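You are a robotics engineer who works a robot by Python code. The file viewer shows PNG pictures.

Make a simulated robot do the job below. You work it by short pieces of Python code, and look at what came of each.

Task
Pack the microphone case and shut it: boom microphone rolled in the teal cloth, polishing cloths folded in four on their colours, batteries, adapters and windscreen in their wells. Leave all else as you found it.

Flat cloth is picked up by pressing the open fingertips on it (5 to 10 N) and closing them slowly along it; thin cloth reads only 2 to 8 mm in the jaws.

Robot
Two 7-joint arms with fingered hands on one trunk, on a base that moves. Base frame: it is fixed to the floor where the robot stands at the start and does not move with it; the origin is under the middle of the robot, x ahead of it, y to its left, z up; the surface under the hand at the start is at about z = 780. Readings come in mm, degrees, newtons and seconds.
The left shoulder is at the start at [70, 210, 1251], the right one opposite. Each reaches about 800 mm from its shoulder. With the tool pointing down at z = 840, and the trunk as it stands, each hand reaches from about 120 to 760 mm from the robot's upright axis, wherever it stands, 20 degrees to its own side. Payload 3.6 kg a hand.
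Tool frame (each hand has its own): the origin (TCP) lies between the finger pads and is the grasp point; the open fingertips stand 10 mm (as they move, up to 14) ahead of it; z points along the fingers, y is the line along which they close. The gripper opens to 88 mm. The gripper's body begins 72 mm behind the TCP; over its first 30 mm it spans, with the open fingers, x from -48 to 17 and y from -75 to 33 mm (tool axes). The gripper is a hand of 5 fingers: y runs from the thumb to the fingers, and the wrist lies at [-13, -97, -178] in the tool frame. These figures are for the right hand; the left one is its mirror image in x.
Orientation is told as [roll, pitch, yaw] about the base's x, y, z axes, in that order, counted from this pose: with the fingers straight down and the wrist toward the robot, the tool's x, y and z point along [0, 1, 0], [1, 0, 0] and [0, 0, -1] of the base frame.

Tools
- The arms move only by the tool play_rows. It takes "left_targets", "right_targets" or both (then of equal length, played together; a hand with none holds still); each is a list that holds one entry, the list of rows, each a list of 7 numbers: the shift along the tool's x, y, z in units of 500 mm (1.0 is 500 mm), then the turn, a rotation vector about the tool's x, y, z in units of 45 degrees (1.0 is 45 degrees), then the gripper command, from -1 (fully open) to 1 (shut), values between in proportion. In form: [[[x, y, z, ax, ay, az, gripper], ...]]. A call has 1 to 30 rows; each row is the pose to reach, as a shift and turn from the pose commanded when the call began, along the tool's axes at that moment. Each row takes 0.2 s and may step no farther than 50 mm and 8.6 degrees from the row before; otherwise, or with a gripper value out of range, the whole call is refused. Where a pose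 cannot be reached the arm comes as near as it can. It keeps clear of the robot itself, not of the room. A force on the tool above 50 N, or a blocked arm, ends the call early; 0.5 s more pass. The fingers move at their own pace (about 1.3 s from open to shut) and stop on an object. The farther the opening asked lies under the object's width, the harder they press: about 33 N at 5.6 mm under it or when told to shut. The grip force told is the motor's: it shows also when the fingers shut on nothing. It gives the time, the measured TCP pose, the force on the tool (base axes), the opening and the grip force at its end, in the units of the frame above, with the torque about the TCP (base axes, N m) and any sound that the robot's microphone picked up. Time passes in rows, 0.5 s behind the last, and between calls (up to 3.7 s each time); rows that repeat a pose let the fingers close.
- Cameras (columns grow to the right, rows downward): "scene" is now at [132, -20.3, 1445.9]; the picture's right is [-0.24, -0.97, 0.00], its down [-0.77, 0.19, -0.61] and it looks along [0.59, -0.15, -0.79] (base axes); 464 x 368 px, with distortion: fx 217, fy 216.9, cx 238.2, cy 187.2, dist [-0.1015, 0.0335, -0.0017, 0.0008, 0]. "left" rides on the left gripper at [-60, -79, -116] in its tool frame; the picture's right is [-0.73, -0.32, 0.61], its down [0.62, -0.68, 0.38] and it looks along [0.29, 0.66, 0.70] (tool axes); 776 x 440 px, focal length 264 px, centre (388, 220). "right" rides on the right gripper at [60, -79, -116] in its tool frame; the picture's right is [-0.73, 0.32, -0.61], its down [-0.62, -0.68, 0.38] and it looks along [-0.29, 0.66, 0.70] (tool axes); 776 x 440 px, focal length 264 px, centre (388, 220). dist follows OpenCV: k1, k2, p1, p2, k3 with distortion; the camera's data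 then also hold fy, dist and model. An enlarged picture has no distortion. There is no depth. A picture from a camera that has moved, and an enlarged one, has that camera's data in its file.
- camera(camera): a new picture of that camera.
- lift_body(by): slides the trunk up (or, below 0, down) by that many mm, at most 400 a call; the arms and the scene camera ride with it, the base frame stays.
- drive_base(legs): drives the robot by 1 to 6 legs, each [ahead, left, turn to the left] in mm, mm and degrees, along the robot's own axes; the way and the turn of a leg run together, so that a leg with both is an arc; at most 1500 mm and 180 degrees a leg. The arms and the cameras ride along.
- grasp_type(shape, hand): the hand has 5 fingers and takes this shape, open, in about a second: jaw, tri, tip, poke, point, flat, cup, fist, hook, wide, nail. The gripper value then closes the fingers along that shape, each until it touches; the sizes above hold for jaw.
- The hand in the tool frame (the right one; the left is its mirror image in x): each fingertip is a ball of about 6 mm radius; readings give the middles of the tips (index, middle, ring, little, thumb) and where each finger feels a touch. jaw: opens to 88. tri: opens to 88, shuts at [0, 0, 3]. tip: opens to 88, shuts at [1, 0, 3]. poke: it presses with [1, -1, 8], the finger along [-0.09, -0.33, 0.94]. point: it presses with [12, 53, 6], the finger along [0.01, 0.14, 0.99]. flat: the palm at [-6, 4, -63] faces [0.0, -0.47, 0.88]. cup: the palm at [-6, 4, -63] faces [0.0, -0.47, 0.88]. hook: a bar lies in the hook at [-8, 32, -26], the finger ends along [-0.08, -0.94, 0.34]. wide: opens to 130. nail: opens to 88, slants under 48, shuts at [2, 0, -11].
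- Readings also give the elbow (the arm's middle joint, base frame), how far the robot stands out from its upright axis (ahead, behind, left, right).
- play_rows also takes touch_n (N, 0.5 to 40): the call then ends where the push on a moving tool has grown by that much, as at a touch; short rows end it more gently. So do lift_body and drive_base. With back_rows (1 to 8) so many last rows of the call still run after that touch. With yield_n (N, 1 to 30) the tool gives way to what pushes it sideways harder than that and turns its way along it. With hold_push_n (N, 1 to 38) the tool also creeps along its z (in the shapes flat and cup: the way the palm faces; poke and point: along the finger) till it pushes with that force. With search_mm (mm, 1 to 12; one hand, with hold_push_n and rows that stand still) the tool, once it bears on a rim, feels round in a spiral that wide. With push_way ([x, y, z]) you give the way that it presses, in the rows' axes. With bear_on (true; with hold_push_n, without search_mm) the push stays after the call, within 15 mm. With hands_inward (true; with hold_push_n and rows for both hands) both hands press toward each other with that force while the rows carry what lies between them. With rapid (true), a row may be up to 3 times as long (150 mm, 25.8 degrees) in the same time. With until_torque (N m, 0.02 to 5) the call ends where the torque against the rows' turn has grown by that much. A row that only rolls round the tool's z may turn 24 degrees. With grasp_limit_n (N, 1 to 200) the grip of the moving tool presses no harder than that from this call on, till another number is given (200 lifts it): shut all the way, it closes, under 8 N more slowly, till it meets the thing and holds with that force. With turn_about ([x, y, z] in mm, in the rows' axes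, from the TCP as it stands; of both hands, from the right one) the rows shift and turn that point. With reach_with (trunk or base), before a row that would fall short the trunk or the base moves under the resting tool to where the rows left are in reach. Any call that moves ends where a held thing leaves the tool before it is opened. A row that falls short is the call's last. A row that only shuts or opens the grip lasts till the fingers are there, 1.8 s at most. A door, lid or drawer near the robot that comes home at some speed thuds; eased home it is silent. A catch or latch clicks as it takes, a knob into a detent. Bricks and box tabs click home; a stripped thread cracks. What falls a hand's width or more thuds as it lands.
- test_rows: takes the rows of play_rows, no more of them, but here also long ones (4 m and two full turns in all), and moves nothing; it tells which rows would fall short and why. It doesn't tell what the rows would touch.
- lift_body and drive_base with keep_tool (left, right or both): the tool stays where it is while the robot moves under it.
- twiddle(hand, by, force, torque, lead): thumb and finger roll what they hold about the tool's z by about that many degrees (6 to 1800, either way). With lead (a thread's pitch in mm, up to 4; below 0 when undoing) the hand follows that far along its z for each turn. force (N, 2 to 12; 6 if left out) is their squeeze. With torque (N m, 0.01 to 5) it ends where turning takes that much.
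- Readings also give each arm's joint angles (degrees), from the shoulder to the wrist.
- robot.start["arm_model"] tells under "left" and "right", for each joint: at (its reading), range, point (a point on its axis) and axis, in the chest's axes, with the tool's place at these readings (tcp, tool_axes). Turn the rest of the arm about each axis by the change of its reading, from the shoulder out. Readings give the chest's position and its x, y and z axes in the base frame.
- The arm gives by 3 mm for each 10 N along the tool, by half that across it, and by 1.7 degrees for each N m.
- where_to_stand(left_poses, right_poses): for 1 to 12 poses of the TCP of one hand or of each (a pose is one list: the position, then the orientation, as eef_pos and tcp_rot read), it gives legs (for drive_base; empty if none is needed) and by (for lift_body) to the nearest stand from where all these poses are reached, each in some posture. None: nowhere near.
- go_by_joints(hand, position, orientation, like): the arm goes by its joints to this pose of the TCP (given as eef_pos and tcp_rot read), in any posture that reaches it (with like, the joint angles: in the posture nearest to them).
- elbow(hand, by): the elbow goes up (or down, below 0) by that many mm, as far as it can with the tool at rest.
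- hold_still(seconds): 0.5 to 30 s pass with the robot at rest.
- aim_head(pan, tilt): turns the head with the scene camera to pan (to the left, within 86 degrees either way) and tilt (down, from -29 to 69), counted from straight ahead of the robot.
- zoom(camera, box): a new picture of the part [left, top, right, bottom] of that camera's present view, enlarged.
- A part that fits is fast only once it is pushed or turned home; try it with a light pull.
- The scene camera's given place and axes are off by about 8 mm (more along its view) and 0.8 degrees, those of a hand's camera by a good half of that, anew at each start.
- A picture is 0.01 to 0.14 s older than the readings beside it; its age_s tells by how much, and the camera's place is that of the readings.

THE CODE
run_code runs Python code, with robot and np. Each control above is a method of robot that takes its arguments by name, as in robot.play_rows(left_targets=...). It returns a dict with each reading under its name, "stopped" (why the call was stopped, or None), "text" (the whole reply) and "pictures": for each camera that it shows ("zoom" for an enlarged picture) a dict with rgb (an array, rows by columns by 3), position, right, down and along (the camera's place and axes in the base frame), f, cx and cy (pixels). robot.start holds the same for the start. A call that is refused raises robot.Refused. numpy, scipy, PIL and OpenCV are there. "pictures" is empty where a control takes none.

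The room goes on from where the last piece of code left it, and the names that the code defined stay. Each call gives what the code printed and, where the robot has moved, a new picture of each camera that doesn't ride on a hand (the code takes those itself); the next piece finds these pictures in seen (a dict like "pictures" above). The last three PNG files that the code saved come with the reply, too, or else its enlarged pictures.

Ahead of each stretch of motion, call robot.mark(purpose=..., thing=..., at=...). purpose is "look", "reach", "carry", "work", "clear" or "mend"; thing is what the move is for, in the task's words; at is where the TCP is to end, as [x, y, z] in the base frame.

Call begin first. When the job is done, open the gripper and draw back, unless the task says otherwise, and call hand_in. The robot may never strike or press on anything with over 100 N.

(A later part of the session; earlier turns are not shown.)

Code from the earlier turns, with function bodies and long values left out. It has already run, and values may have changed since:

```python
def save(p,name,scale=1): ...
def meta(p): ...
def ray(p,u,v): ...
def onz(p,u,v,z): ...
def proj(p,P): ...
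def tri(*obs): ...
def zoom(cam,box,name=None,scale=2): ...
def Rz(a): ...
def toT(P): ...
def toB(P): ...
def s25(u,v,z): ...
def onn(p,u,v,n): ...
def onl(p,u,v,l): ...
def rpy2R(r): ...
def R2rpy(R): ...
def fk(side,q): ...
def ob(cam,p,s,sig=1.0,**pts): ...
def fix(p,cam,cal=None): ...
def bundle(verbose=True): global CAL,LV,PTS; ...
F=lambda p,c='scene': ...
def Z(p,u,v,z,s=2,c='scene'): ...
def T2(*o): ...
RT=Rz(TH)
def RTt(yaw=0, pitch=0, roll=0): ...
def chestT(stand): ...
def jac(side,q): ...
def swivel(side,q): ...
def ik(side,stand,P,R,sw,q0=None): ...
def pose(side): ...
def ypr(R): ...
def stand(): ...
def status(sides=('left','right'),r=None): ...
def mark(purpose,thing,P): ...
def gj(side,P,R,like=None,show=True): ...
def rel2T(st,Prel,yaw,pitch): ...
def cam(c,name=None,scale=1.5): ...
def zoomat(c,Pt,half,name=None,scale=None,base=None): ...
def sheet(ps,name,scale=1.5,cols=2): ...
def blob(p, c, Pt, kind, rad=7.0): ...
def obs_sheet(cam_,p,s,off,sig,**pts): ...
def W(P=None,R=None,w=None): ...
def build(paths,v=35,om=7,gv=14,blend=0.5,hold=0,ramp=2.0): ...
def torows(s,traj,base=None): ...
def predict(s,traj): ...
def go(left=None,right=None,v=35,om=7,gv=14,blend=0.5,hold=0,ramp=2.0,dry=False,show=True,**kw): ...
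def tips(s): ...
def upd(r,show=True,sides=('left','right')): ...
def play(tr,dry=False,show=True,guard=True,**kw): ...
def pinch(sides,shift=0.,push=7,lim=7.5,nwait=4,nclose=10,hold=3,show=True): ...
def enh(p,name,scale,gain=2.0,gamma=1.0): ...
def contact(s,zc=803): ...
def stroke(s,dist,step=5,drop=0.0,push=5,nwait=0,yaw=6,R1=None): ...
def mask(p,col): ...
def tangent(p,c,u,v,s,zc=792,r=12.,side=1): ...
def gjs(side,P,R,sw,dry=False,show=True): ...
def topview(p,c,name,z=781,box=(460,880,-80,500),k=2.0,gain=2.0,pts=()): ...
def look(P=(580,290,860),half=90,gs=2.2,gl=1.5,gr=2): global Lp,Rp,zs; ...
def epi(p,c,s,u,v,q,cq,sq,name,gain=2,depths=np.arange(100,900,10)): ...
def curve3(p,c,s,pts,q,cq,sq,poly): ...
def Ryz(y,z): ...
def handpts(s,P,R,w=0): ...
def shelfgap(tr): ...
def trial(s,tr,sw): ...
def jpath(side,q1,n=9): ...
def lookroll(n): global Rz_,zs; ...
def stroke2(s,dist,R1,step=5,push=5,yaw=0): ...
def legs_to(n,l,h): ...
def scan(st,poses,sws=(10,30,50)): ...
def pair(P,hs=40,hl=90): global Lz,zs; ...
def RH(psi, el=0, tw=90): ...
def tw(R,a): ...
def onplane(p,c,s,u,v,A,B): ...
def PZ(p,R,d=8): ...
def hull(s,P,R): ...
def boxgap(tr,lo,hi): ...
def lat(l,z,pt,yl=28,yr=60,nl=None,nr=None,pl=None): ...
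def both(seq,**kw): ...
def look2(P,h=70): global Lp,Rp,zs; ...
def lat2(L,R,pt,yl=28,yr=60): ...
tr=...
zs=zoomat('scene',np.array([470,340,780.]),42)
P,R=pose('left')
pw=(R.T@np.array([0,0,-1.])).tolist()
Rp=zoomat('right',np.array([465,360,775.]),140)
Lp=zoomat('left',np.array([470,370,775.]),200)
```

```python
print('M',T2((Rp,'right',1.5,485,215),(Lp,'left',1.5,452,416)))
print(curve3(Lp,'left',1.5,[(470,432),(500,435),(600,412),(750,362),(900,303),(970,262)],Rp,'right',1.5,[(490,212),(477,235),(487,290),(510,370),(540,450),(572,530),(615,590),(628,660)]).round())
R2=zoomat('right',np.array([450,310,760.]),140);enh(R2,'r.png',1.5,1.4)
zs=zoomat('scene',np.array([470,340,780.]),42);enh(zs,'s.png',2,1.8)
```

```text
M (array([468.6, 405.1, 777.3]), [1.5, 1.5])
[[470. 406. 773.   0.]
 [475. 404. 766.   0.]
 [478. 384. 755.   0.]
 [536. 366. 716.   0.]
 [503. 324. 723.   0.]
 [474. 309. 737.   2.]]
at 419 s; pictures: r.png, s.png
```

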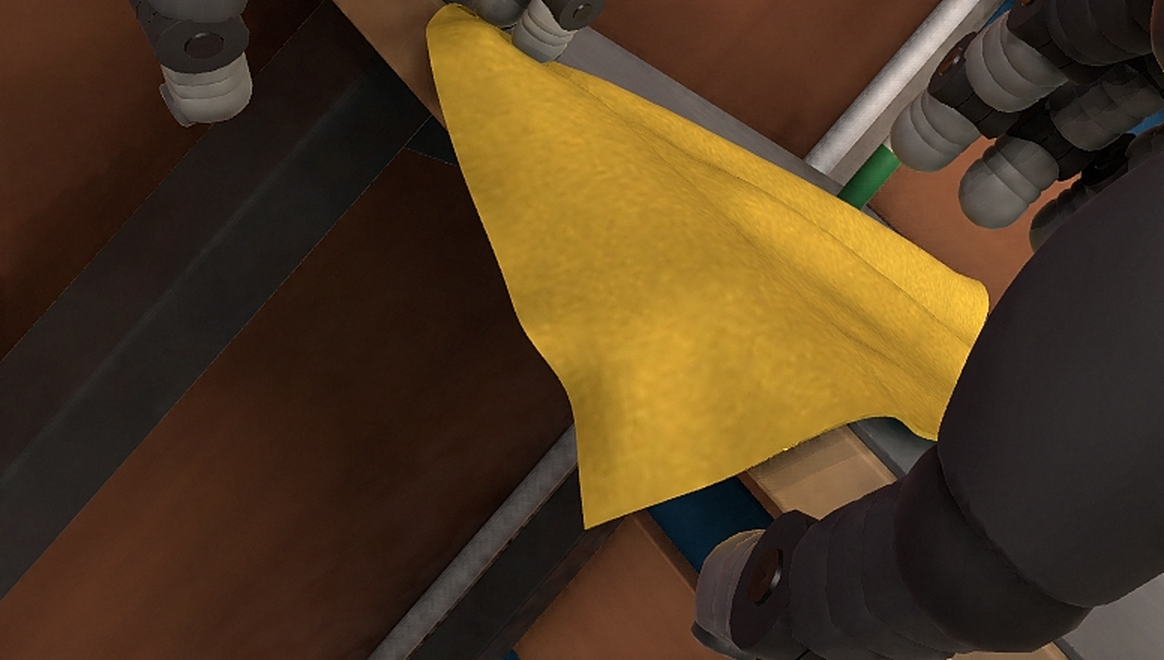

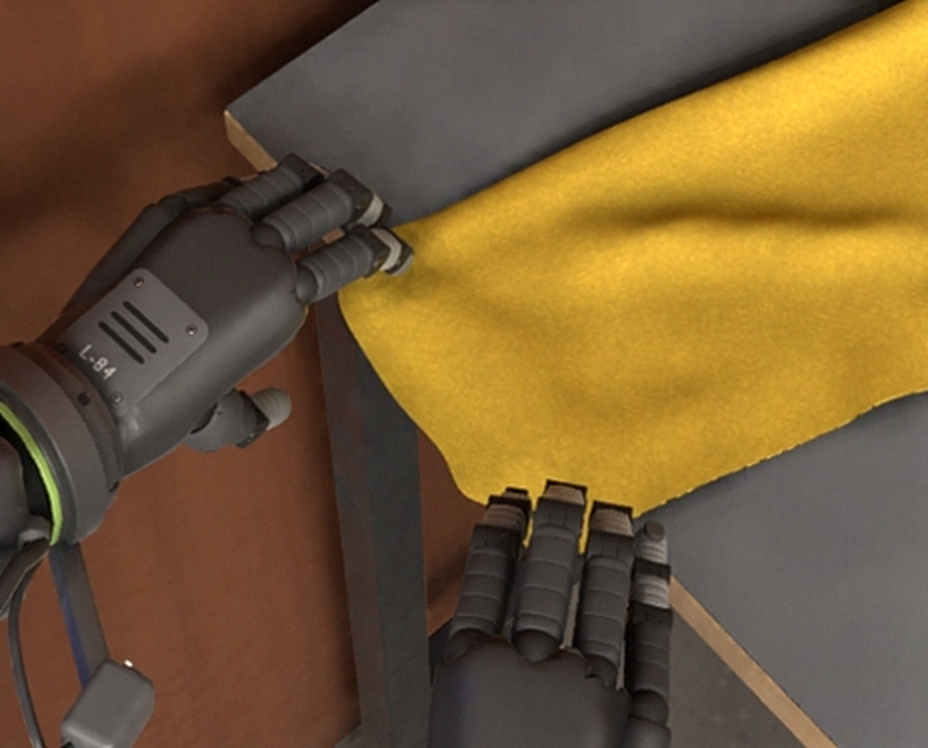

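```python
A3,e=T2((R2,'right',1.5,585,529),(Lp,'left',1.5,1135,241));print(A3.round(1),e)
print('edge cross',Z(zs,640,515,782).round(),Z(zs,668,575,780.2).round())
RS=RTt(45,52,0)
def TH(p,R,w): return W(np.array(p,float)-R@np.array([0,-(w/2+6),1.5]),R,w)   # place the thumb tip's middle at p
wps=[TH([425,275,728],RS,86),TH([462,308,722],RS,86),TH([470,316,738],RS,86),TH([463,312,758],RS,80),TH([460,311,778],RS,60)]
tr=build({'right':wps},v=[18,12,8,8,8])
t=play(tr,dry=True)
for P,R,w in wps: print(P.round(),'index',(P+R@[5,w/2+6,2]).round(),'little',(P+R@[-36,w/2+4,-14]).round())
print(boxgap(tr,[473,-500,756],[880,480,781]))
```

```text
[462.  289.1 732.3] [0.3, 0.3]
edge cross [479. 262. 782.] [473. 242. 780.]
Traceback (most recent call last):
  File "code15", line 9, in build
    P,R=pose(s);ks=[(P,R,GW[s])]
        ~~~~^^^
  File "code10", line 9, in pose
    def pose(side): return toT(ST[side+'_eef_pos']), RT.T@rpy2R(ST[side+'_tcp_rot'])
                           ~~~^^^^^^^^^^^^^^^^^^^^^
  File "code5", line 5, in toT
    def toT(P): return np.array(P,float)@Rz(TH)      # base -> table aligned (n,l,z)
                                         ~~^^^^
  File "code5", line 4, in Rz
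    def Rz(a): return np.array([[np.cos(a),-np.sin(a),0],[np.sin(a),np.cos(a),0],[0,0,1]])
                                 ~~~~~~^^^
TypeError: loop of ufunc does not support argument 0 of type function which has no callable cos method
at 419 s; pictures: none, as the robot has not moved
```

```python
TH=float(np.arctan2(RT[1,0],RT[0,0]));print(np.degrees(TH),pose('left')[0].round(1))
def THB(p,R,w): return W(np.array(p,float)-R@np.array([0,-(w/2+6),1.5]),R,w)
wps=[THB([425,272,724],RS,86),THB([462,306,718],RS,86),THB([474,314,734],RS,86),THB([464,311,752],RS,84),THB([461,310,778],RS,64)]
tr=build({'right':wps},v=[18,12,8,8,8])
t=play(tr,dry=True)
for P,R,w in wps: print(P.round(),'index',(P+R@[5,w/2+6,2]).round(),'little',(P+R@[-36,w/2+4,-14]).round())
print(predict('right',tr['right'])[::3].round())
```

```text
-18.7 [454.2 387.7 769.3]
18 rows; right hand would fall short: row 3, 4, 5, 6, 7, 8, 9, 10, 11, 12, 13, 14, 15, 16, 17, 18 (row 3: the arm would meet the robot's body; short by 17.0 mm and 2.0 degrees; the last pose is in reach with the trunk moved by -100.0 mm; with reach_with the robot looks for a place from which the rows are in reach)
R: row 3, 4, 5, 6, 7, 8, 9, 10, 11, 12, 13, 14, 15, 16, 17, 18 (row 3: the arm would meet the robot's body; short by 17.0 mm and 2.0 degrees; the last pose is in reach with the trunk moved by -100.0 mm; with reach_with the robot looks for a place from which the rows are in reach)
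  right elbow l range -96.0 7.0 end elb [ 323.    6. 1080.] sw -144.0 maxerr 32.8 q [ 25. -23. -79.   9. -96. -61. 149.]
[445. 292. 764.] index [464. 318. 801.] little [484. 280. 809.]
[482. 326. 758.] index [501. 352. 795.] little [521. 314. 803.]
[494. 334. 774.] index [513. 360. 811.] little [533. 322. 819.]
[484. 331. 791.] index [503. 357. 827.] little [522. 318. 836.]
[477. 326. 809.] index [491. 347. 838.] little [510. 308. 846.]
[[ 351.  -96. 1031.   29.    0.   15.   -3.  -85.   51.  -80.  -70.  124.]
 [ 322.  -32. 1055.   39.   13.   20.  -16.  -90.   19.  -86.  -66.  145.]
 [ 340.  -20. 1063.   59.   25.   25.  -16. -103.   19.  -70.  -62.  145.]
 [ 351.  -13. 1069.   65.   32.   29.  -16. -105.   19.  -65.  -59.  145.]
 [ 350.  -12. 1069.   55.   21.   28.  -16.  -96.   19.  -76.  -59.  145.]
 [ 344.  -18. 1065.   35.   25.   24.  -16.  -77.   19.  -95.  -59.  142.]]
at 419 s; pictures: scene
```

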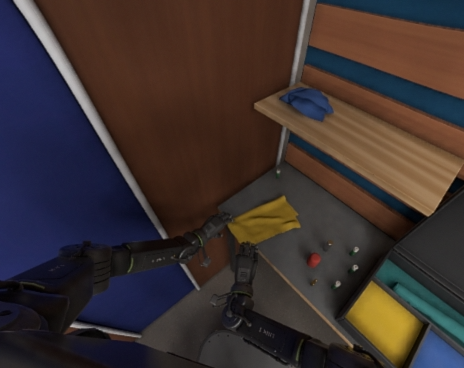

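```python
P,R=pose('left');pw=(R.T@np.array([0,0,-1.])).tolist()
play({'left':[(P+[2.75*k,0,0],R,54) for k in range(1,5)]},hold_push_n=3,push_way=pw)
print(tips('left').round(1))
Rp=zoomat('right',np.array([465,360,775.]),140);enh(Rp,'r.png',1.5,1.4)
Lp=zoomat('left',np.array([470,370,775.]),200);enh(Lp,'l.png',1.5,1.4)
zs=zoomat('scene',np.array([470,340,780.]),42);enh(zs,'s.png',2,1.8)
```

```text
t=420.2 L P [465.4 388.1 772.3] ypr [ 5.1 35.5  1.8] w 51.7 gf 0.0 F [-1.2 -0.1  2. ] elb [  95.  355. 1085.] sw 89 q [28, 33, -79, 57, -114, -30, 169]
[[492.4 386.2 787.2]
 [492.1 399.9 788.3]
 [489.  412.7 791.6]
 [484.9 425.6 801.6]
 [438.9 386.8 750.7]]
at 421 s; pictures: scene, r.png, l.png, s.png
```

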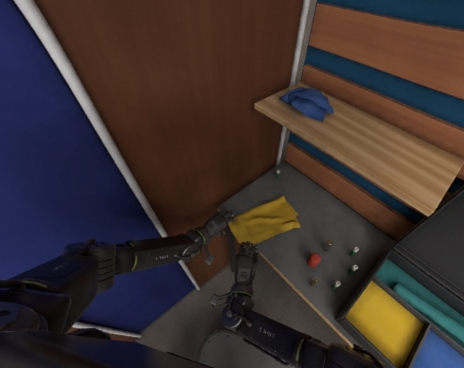

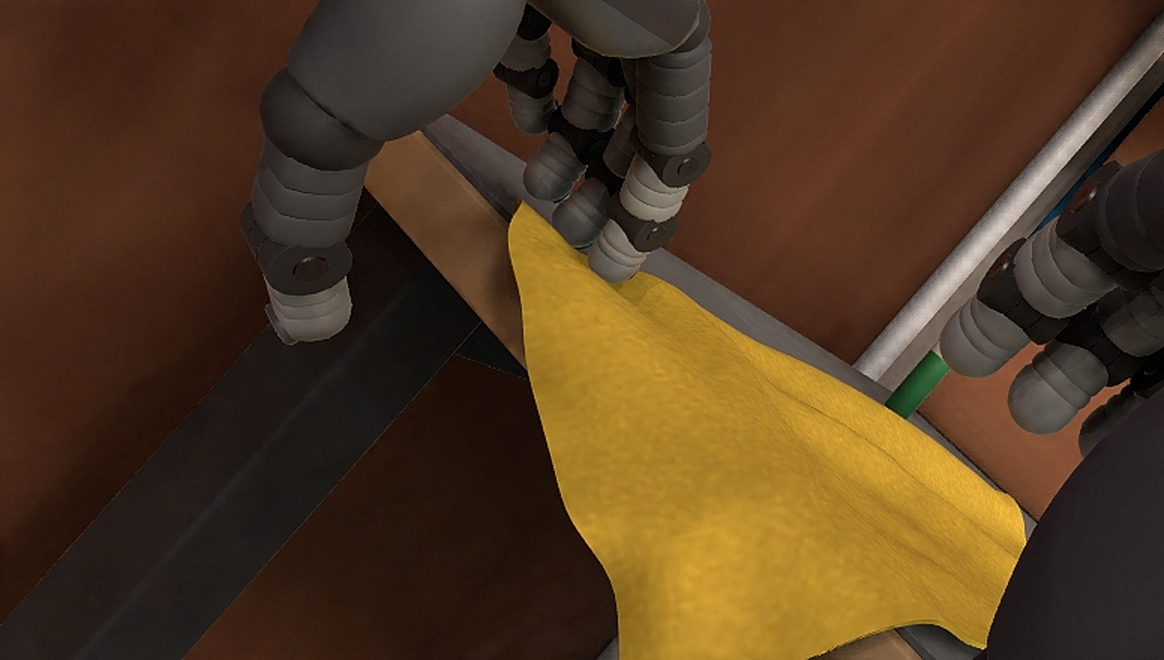

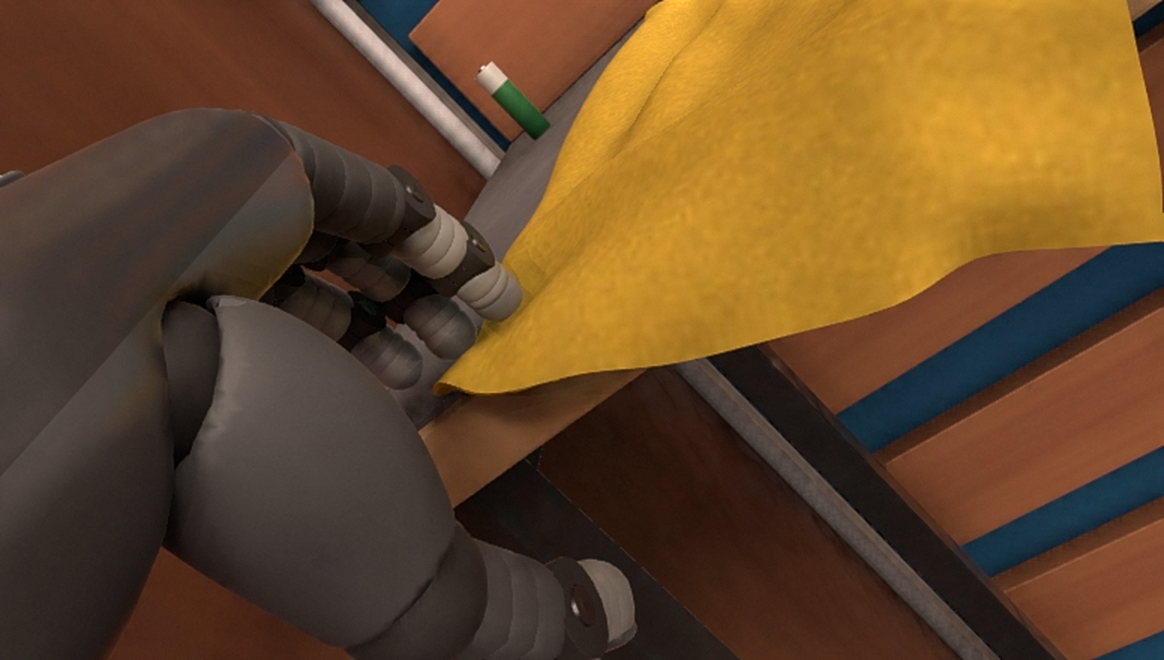

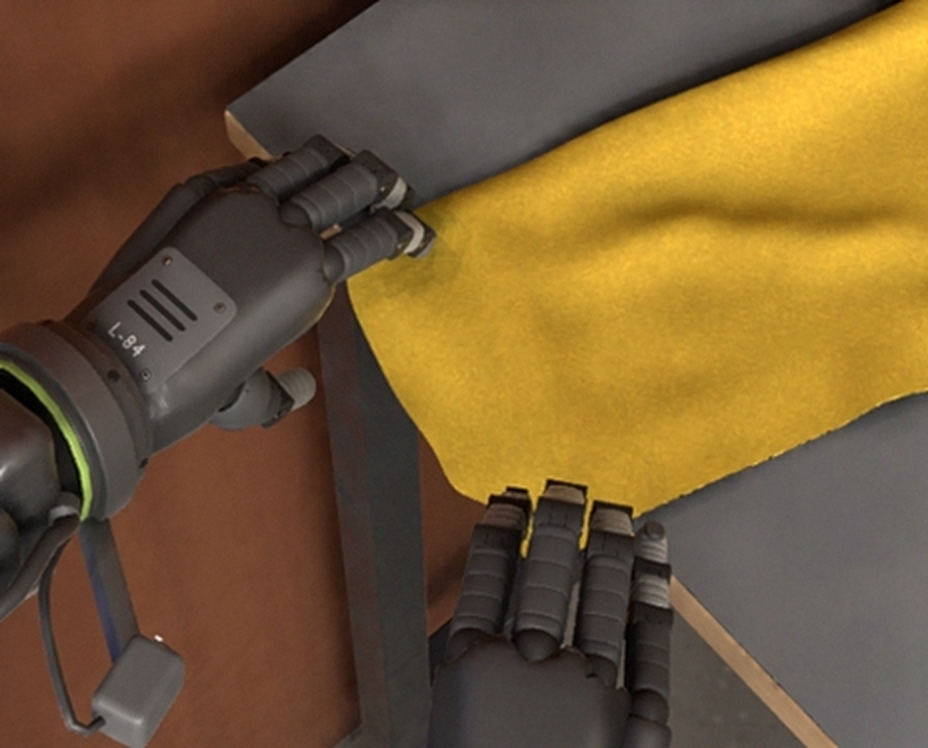

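```python
P,R=pose('left')
wps=[W(P+[0,0,4]),THB([462,387.5,760],R,42),THB([465.5,387.5,769],R,28),THB([466,387.5,779],R,12),THB([466,387.5,784],R,0)]
tr=build({'left':wps},v=5,gv=5,blend=0.2,hold=3)
t=play(tr,dry=True)
if 'short' not in t['text']:
    play(tr,grasp_limit_n=10)
    print(tips('left').round(1))
    Rp=zoomat('right',np.array([465,360,785.]),110);enh(Rp,'r.png',1.5,1.4)
    Lp=zoomat('left',np.array([470,375,785.]),150);enh(Lp,'l.png',1.5,1.4)
```

```text
18 rows; reach ok
  left elbow l range 355.0 363.0 end elb [  84.  363. 1090.] sw 86.0 maxerr 0.0 q [  27.   35.  -76.   63. -112.  -26.  165.]
  extra {'left_mean force': [0.53, 0.37, 0.98], 'right_mean force': [0.03, 0.15, 0.09]}
 t=424.6 L P [470.6 387.5 785.5] ypr [ 5.  35.1  1.9] w 7.8 gf 10.0 F [1.4 0.  0.7] elb [  87.  360. 1091.] sw 86 q [27, 35, -76, 63, -111, -26, 164]
[[479.9 382.9 787.3]
 [477.6 397.8 788.4]
 [472.2 411.3 788.6]
 [466.  422.6 798.1]
 [467.1 386.4 782.7]]
at 425 s; pictures: scene, r.png, l.png
```

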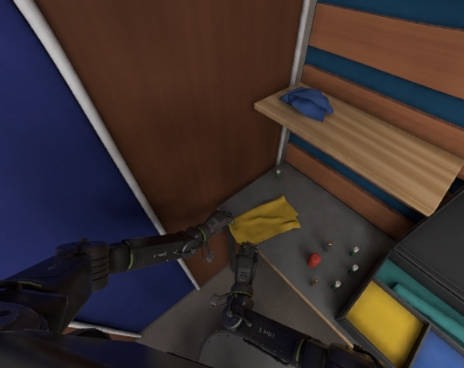

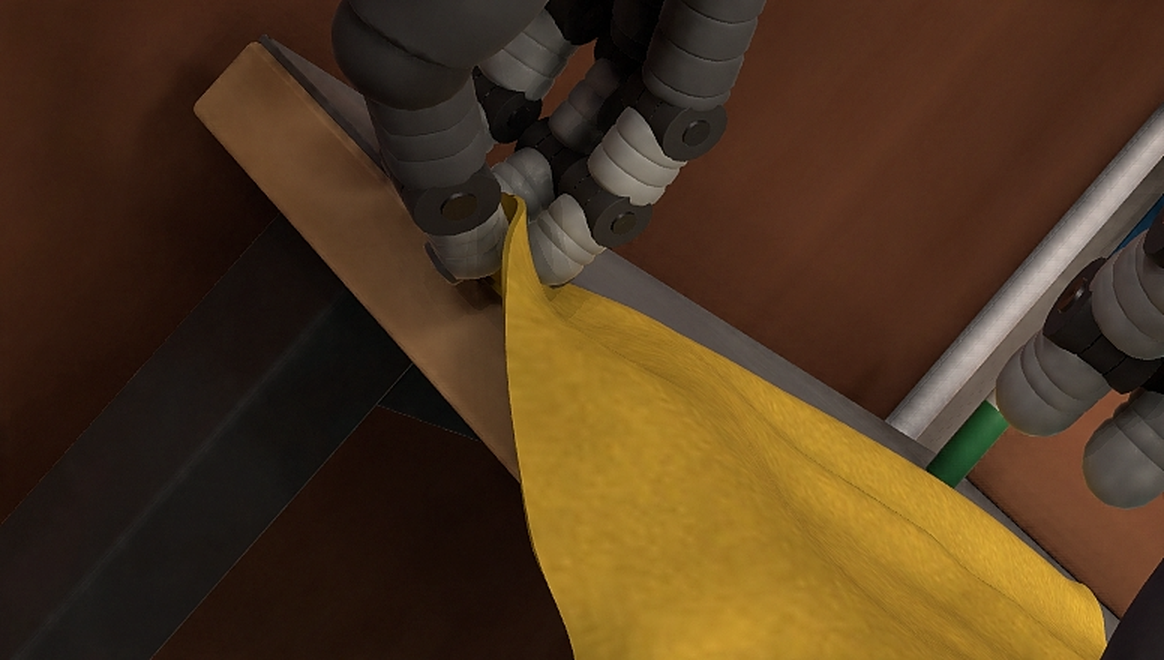

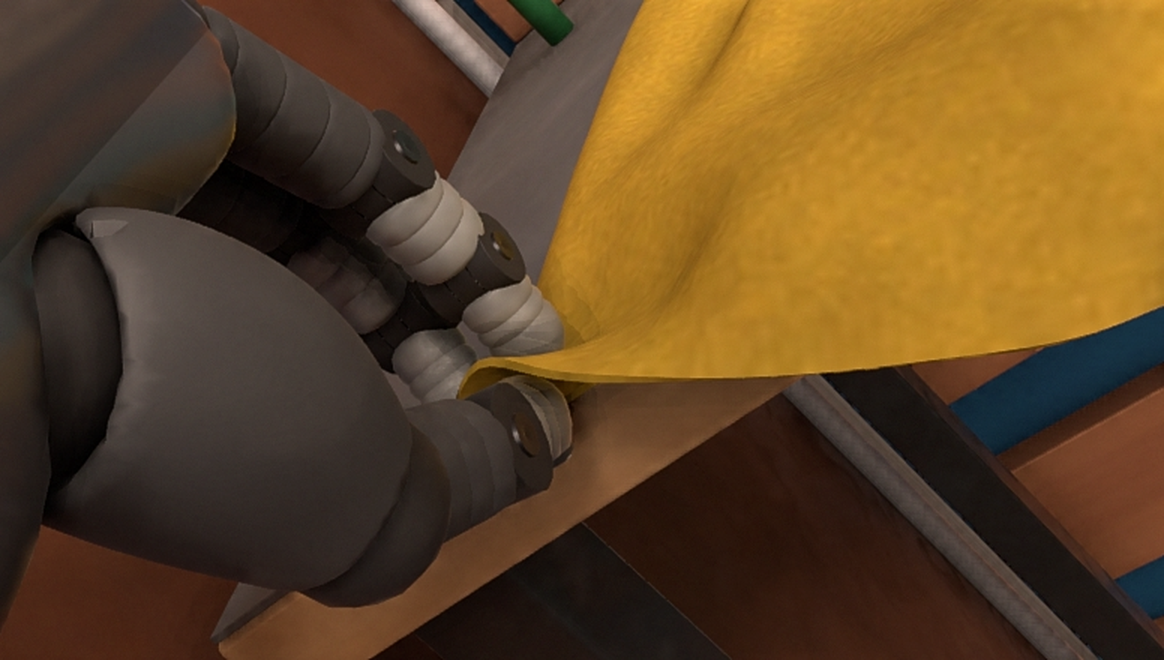

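```python
P,R=pose('left')
go(left=[W(P+[3,0,12]),W([500,392,822],RTt(0,30,3))],v=8,om=4)
Rp=zoomat('right',np.array([465,340,785.]),170);enh(Rp,'r.png',1.5,1.4)
Lp=cam('left');enh(Lp,'l.png',1.5,1.4)
zs=zoomat('scene',np.array([490,340,780.]),45);enh(zs,'s.png',2,1.8)
```

```text
t=426.7 L P [500.1 392.3 822.4] ypr [-0.  30.2  3.1] w 7.8 gf 9.9 F [ 0.1  0.1 -0.4] elb [  92.  380. 1107.] sw 81 q [31, 37, -72, 70, -106, -12, 157]
at 427 s; pictures: scene, r.png, l.png, s.png
```

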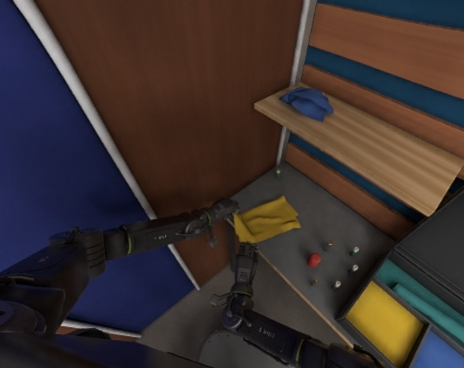

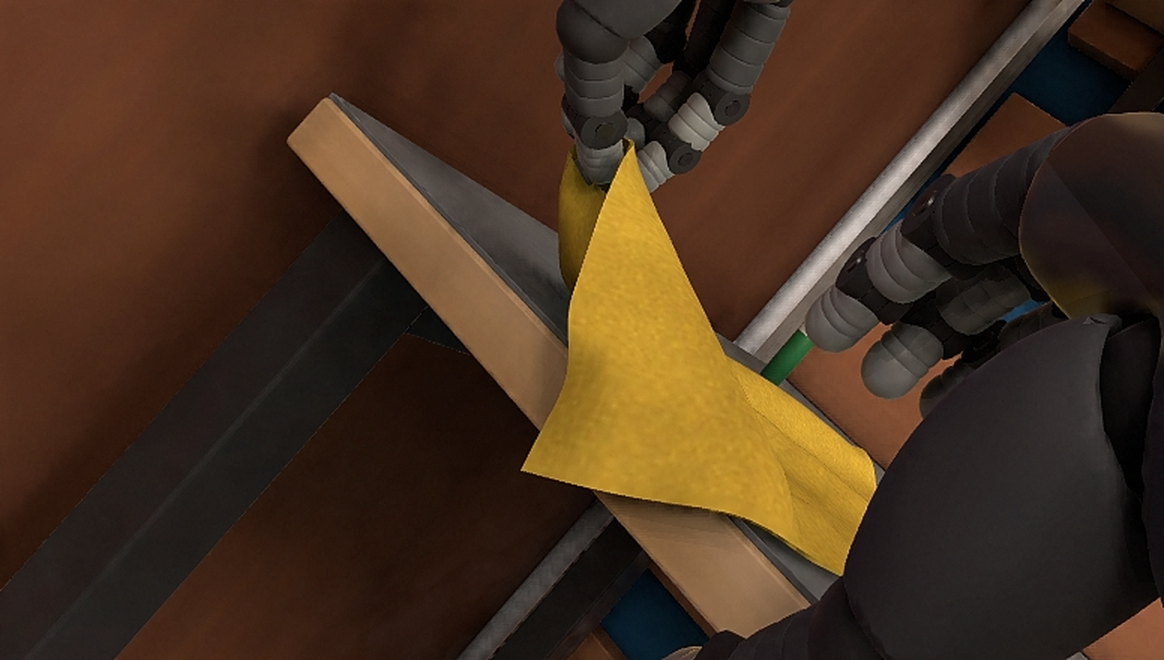

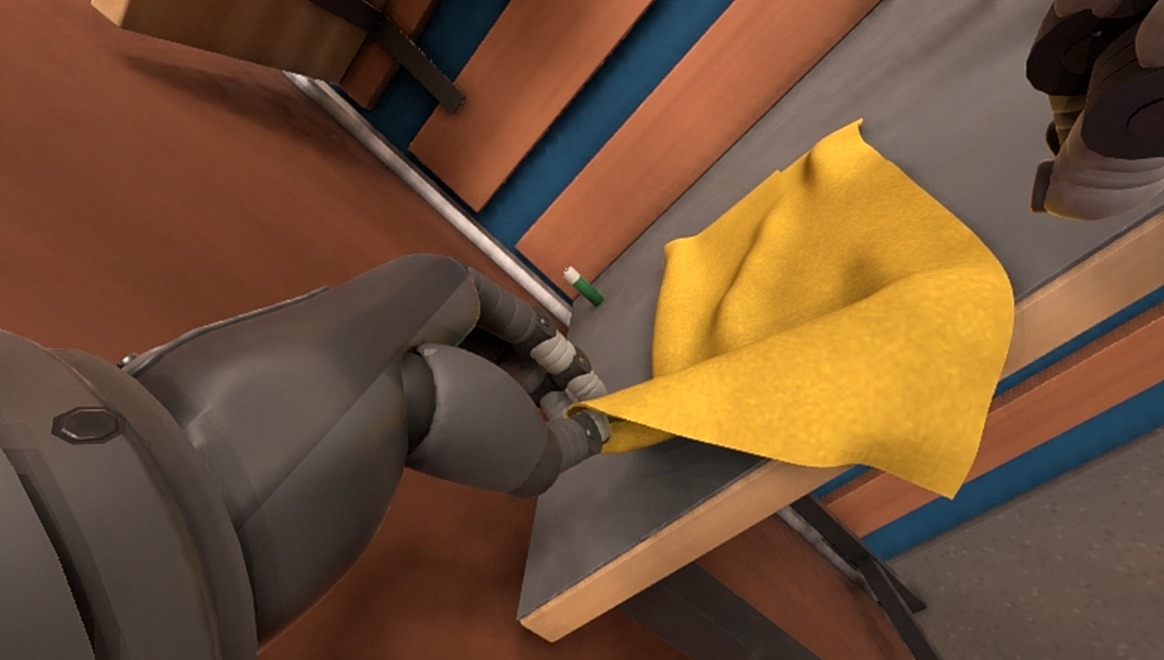

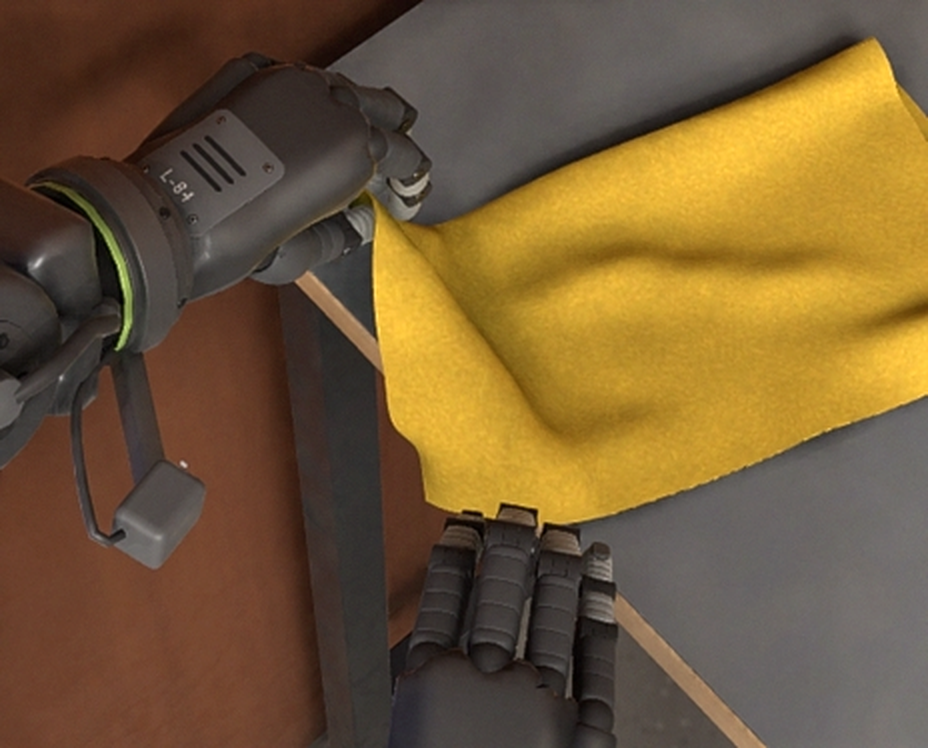

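```python
print('A',T2((Rp,'right',1.5,522,470),(Lp,'left',1.5,952,498),(zs,'scene',2,427,501)))
print(curve3(Rp,'right',1.5,[(570,155),(560,195),(560,240),(565,275),(572,292)],Lp,'left',1.5,[(590,452),(603,453),(640,448),(680,438)]).round())
for uv in [(603,453),(640,448),(680,438)]: print(Z(Lp,*uv,782,1.5,'left').round())
print(Z(Rp,562,262,782,1.5,'right').round(),Z(Rp,572,292,782,1.5,'right').round())
a=zoomat('left',np.array([485,370,795.]),90);enh(a,'a.png',1.5,1.6)
b=zoomat('right',np.array([490,385,800.]),66);enh(b,'b.png',1.5,1.8)
c=zoomat('right',np.array([465,290,770.]),110);enh(c,'c.png',1.5,1.8)
```

```text
A (array([455.6, 320.9, 754.6]), [0.3, 3.0, 3.2])
[[487. 400. 814.   0.]
 [499. 403. 802.   0.]
 [505. 397. 791.   0.]
 [509. 389. 784.   0.]
 [507. 382. 782.   0.]]
[532. 425. 782.]
[517. 402. 782.]
[507. 381. 782.]
[535. 414. 782.] [508. 383. 782.]
at 427 s; pictures: a.png, b.png, c.png
```

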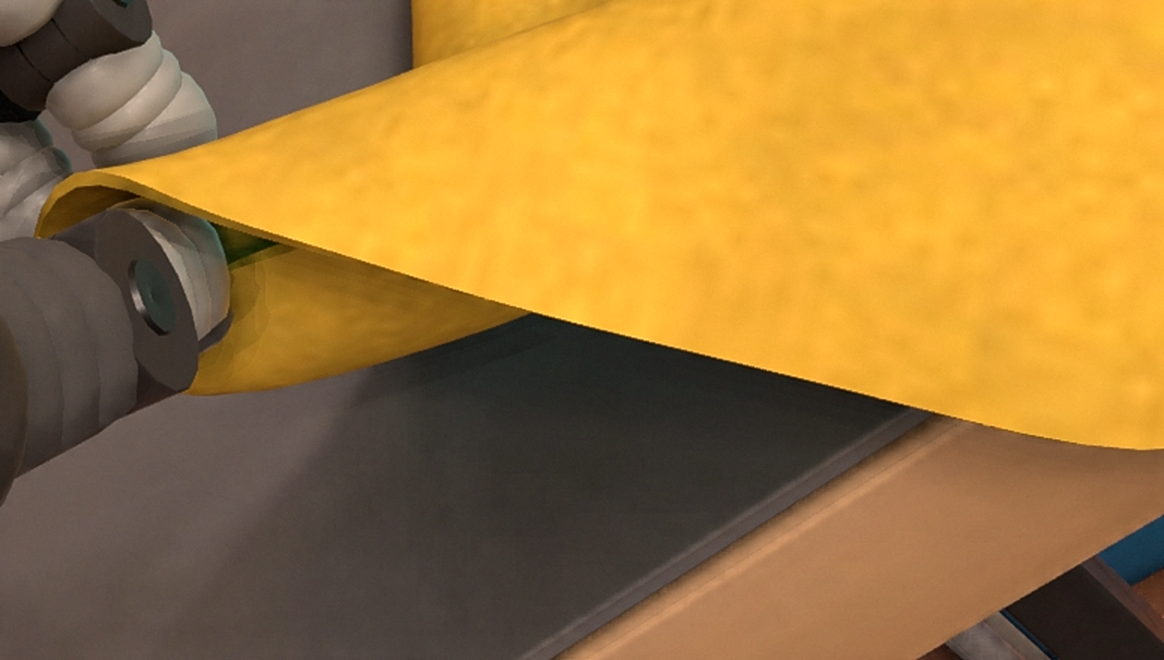

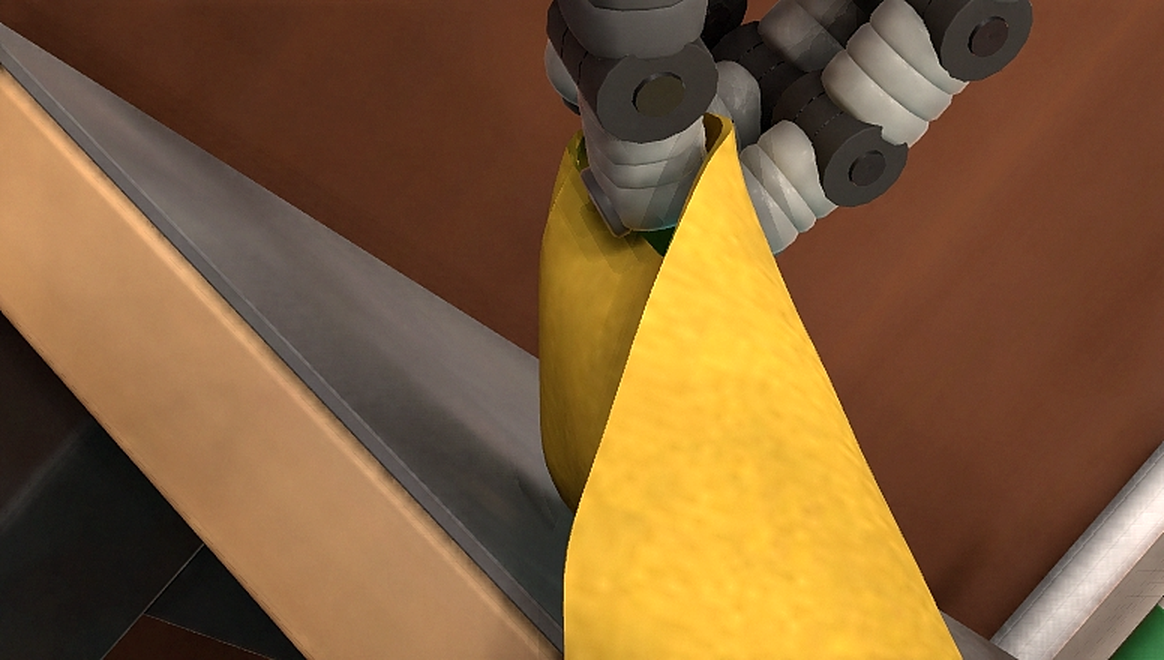

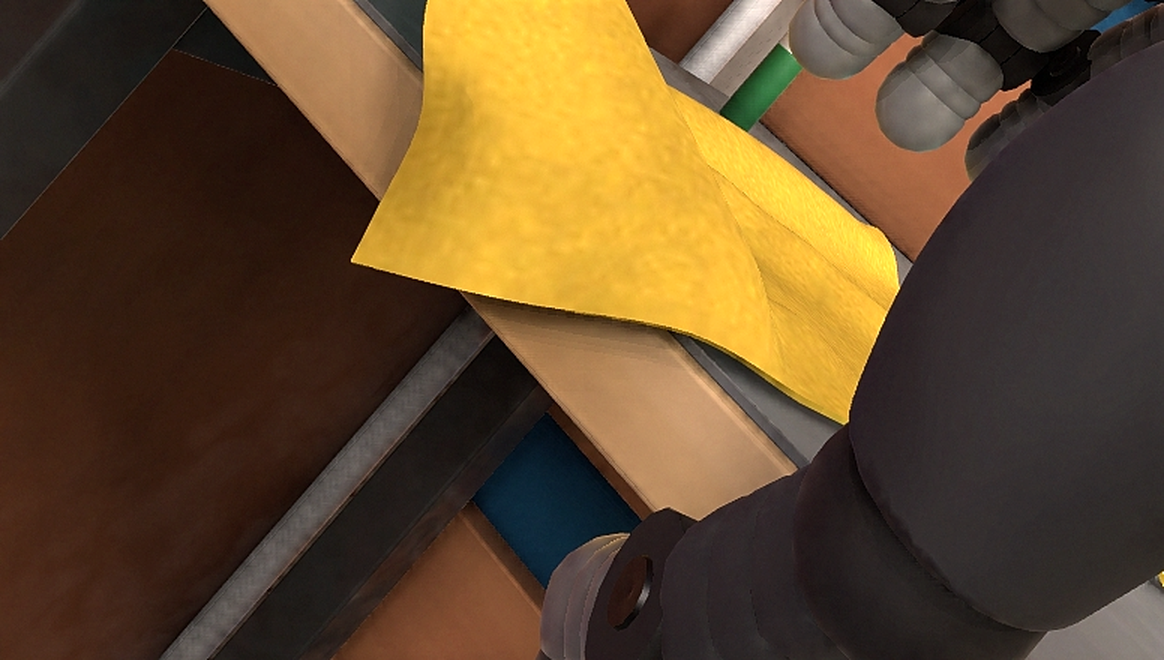

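```python
import inspect
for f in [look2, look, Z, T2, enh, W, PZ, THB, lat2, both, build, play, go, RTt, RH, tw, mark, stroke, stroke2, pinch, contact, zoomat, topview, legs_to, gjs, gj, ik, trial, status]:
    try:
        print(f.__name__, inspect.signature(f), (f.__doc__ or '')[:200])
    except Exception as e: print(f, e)
status()
look2((500,340,780),120)
```

```text
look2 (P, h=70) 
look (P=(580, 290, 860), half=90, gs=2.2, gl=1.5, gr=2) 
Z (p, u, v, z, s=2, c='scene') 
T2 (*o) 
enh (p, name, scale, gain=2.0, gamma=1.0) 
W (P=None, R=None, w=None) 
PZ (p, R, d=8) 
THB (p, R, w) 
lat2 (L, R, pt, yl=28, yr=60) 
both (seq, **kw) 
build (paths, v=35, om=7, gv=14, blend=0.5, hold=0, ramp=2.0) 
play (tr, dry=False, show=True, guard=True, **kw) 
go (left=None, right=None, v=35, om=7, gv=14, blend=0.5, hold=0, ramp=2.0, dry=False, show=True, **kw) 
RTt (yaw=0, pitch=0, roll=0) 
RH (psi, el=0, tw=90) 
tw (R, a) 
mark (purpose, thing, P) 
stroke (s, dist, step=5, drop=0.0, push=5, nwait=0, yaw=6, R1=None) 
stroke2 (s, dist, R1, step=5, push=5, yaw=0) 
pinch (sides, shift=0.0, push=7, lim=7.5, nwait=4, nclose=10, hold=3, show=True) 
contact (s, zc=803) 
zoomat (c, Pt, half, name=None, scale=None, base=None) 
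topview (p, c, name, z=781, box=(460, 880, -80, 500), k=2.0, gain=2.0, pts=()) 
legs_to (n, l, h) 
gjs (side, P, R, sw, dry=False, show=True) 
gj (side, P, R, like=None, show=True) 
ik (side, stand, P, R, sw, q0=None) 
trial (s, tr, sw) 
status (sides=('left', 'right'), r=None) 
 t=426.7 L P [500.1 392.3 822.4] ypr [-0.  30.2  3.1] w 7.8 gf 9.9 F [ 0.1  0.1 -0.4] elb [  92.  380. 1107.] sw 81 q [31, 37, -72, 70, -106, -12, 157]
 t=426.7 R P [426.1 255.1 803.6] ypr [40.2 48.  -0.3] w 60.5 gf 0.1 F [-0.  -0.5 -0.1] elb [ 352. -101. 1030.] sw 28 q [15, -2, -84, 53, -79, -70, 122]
at 427 s; pictures: s.png, l.png, r.png
```

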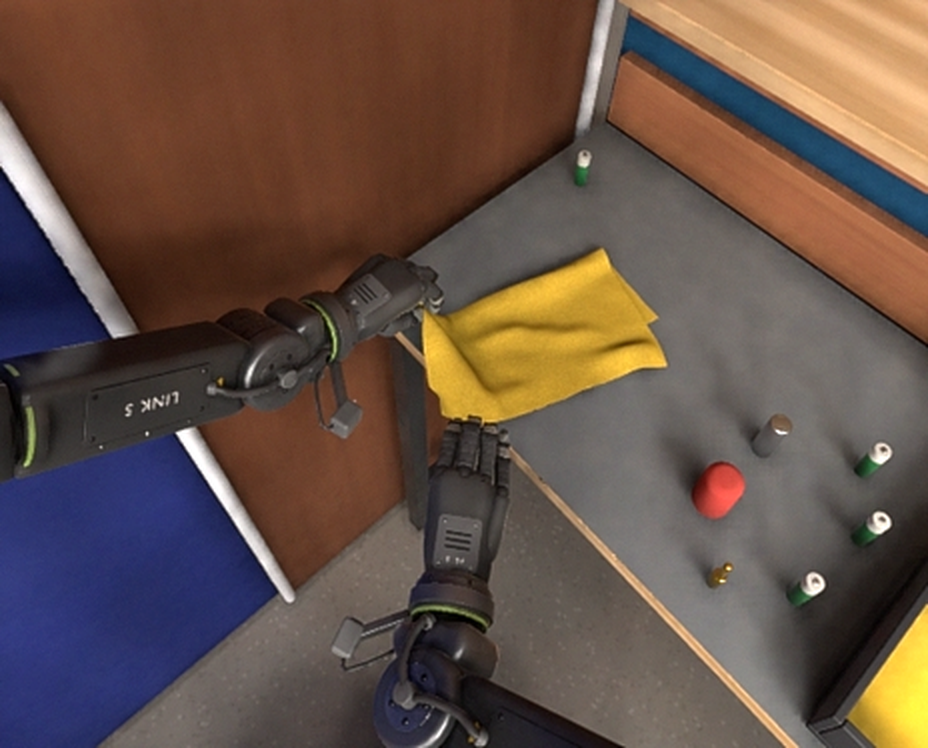

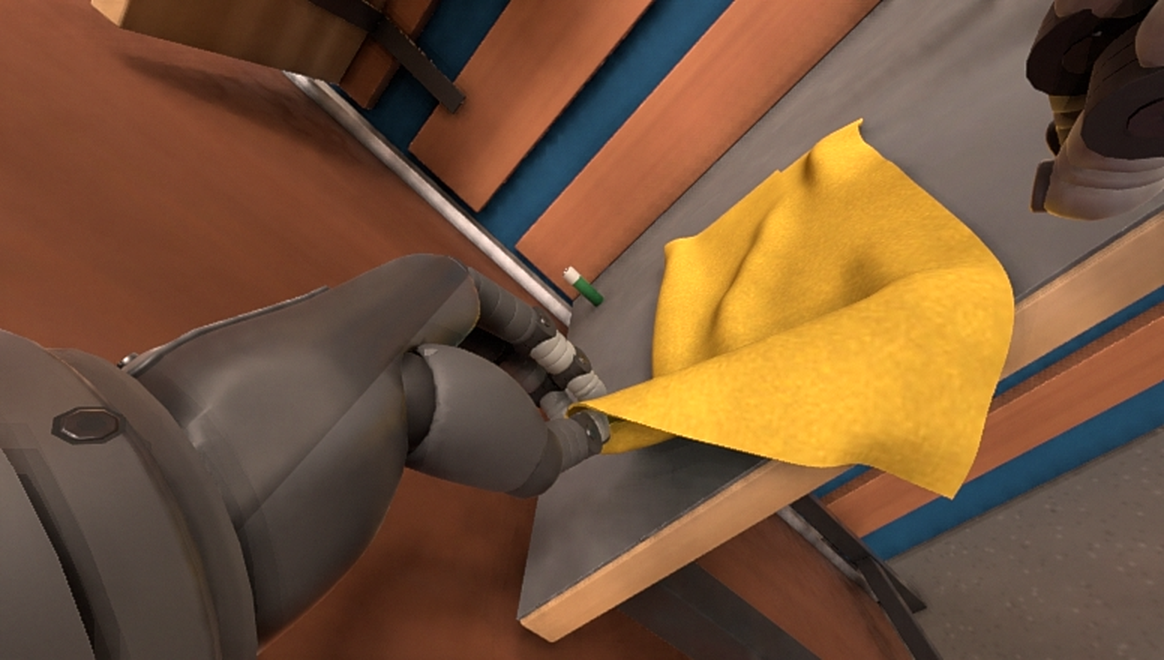

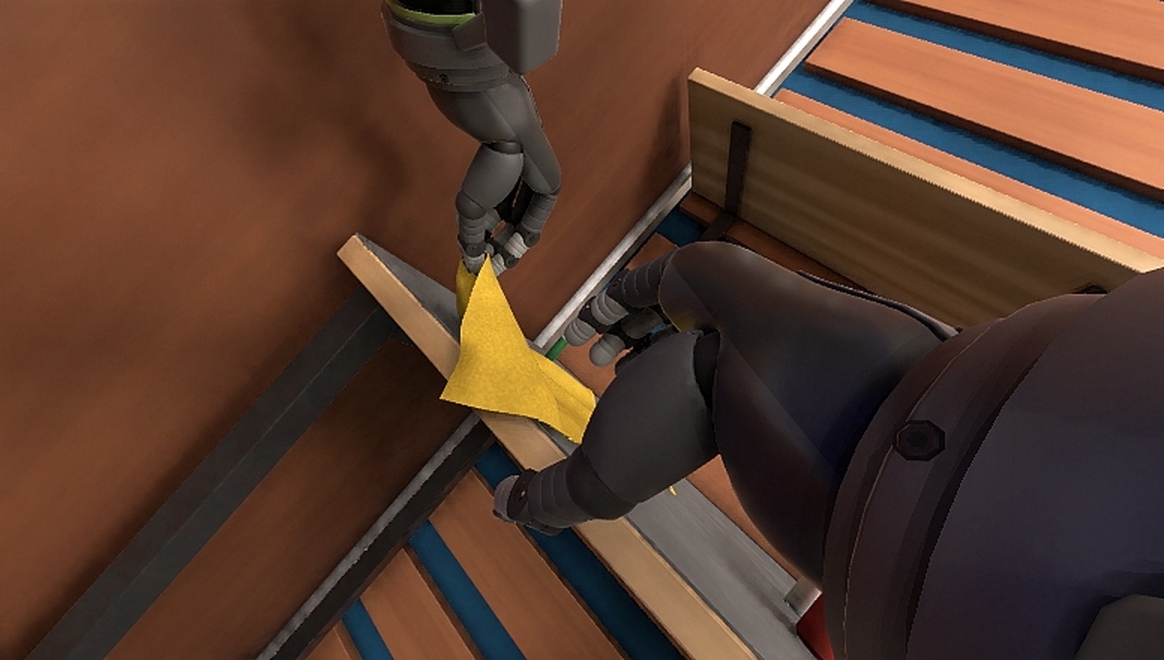

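```python
zs=zoomat('scene',np.array((590,310,782.)),65);enh(zs,'s.png',2.5,1.8)
topview(zs,'scene','t.png',z=783,box=(420,780,150,470),k=3,gain=1.8)
zl=zoomat('left',np.array((490,350,790.)),130);enh(zl,'l.png',1.5,1.5)
```

```text
at 427 s; pictures: s.png, t.png, l.png
```

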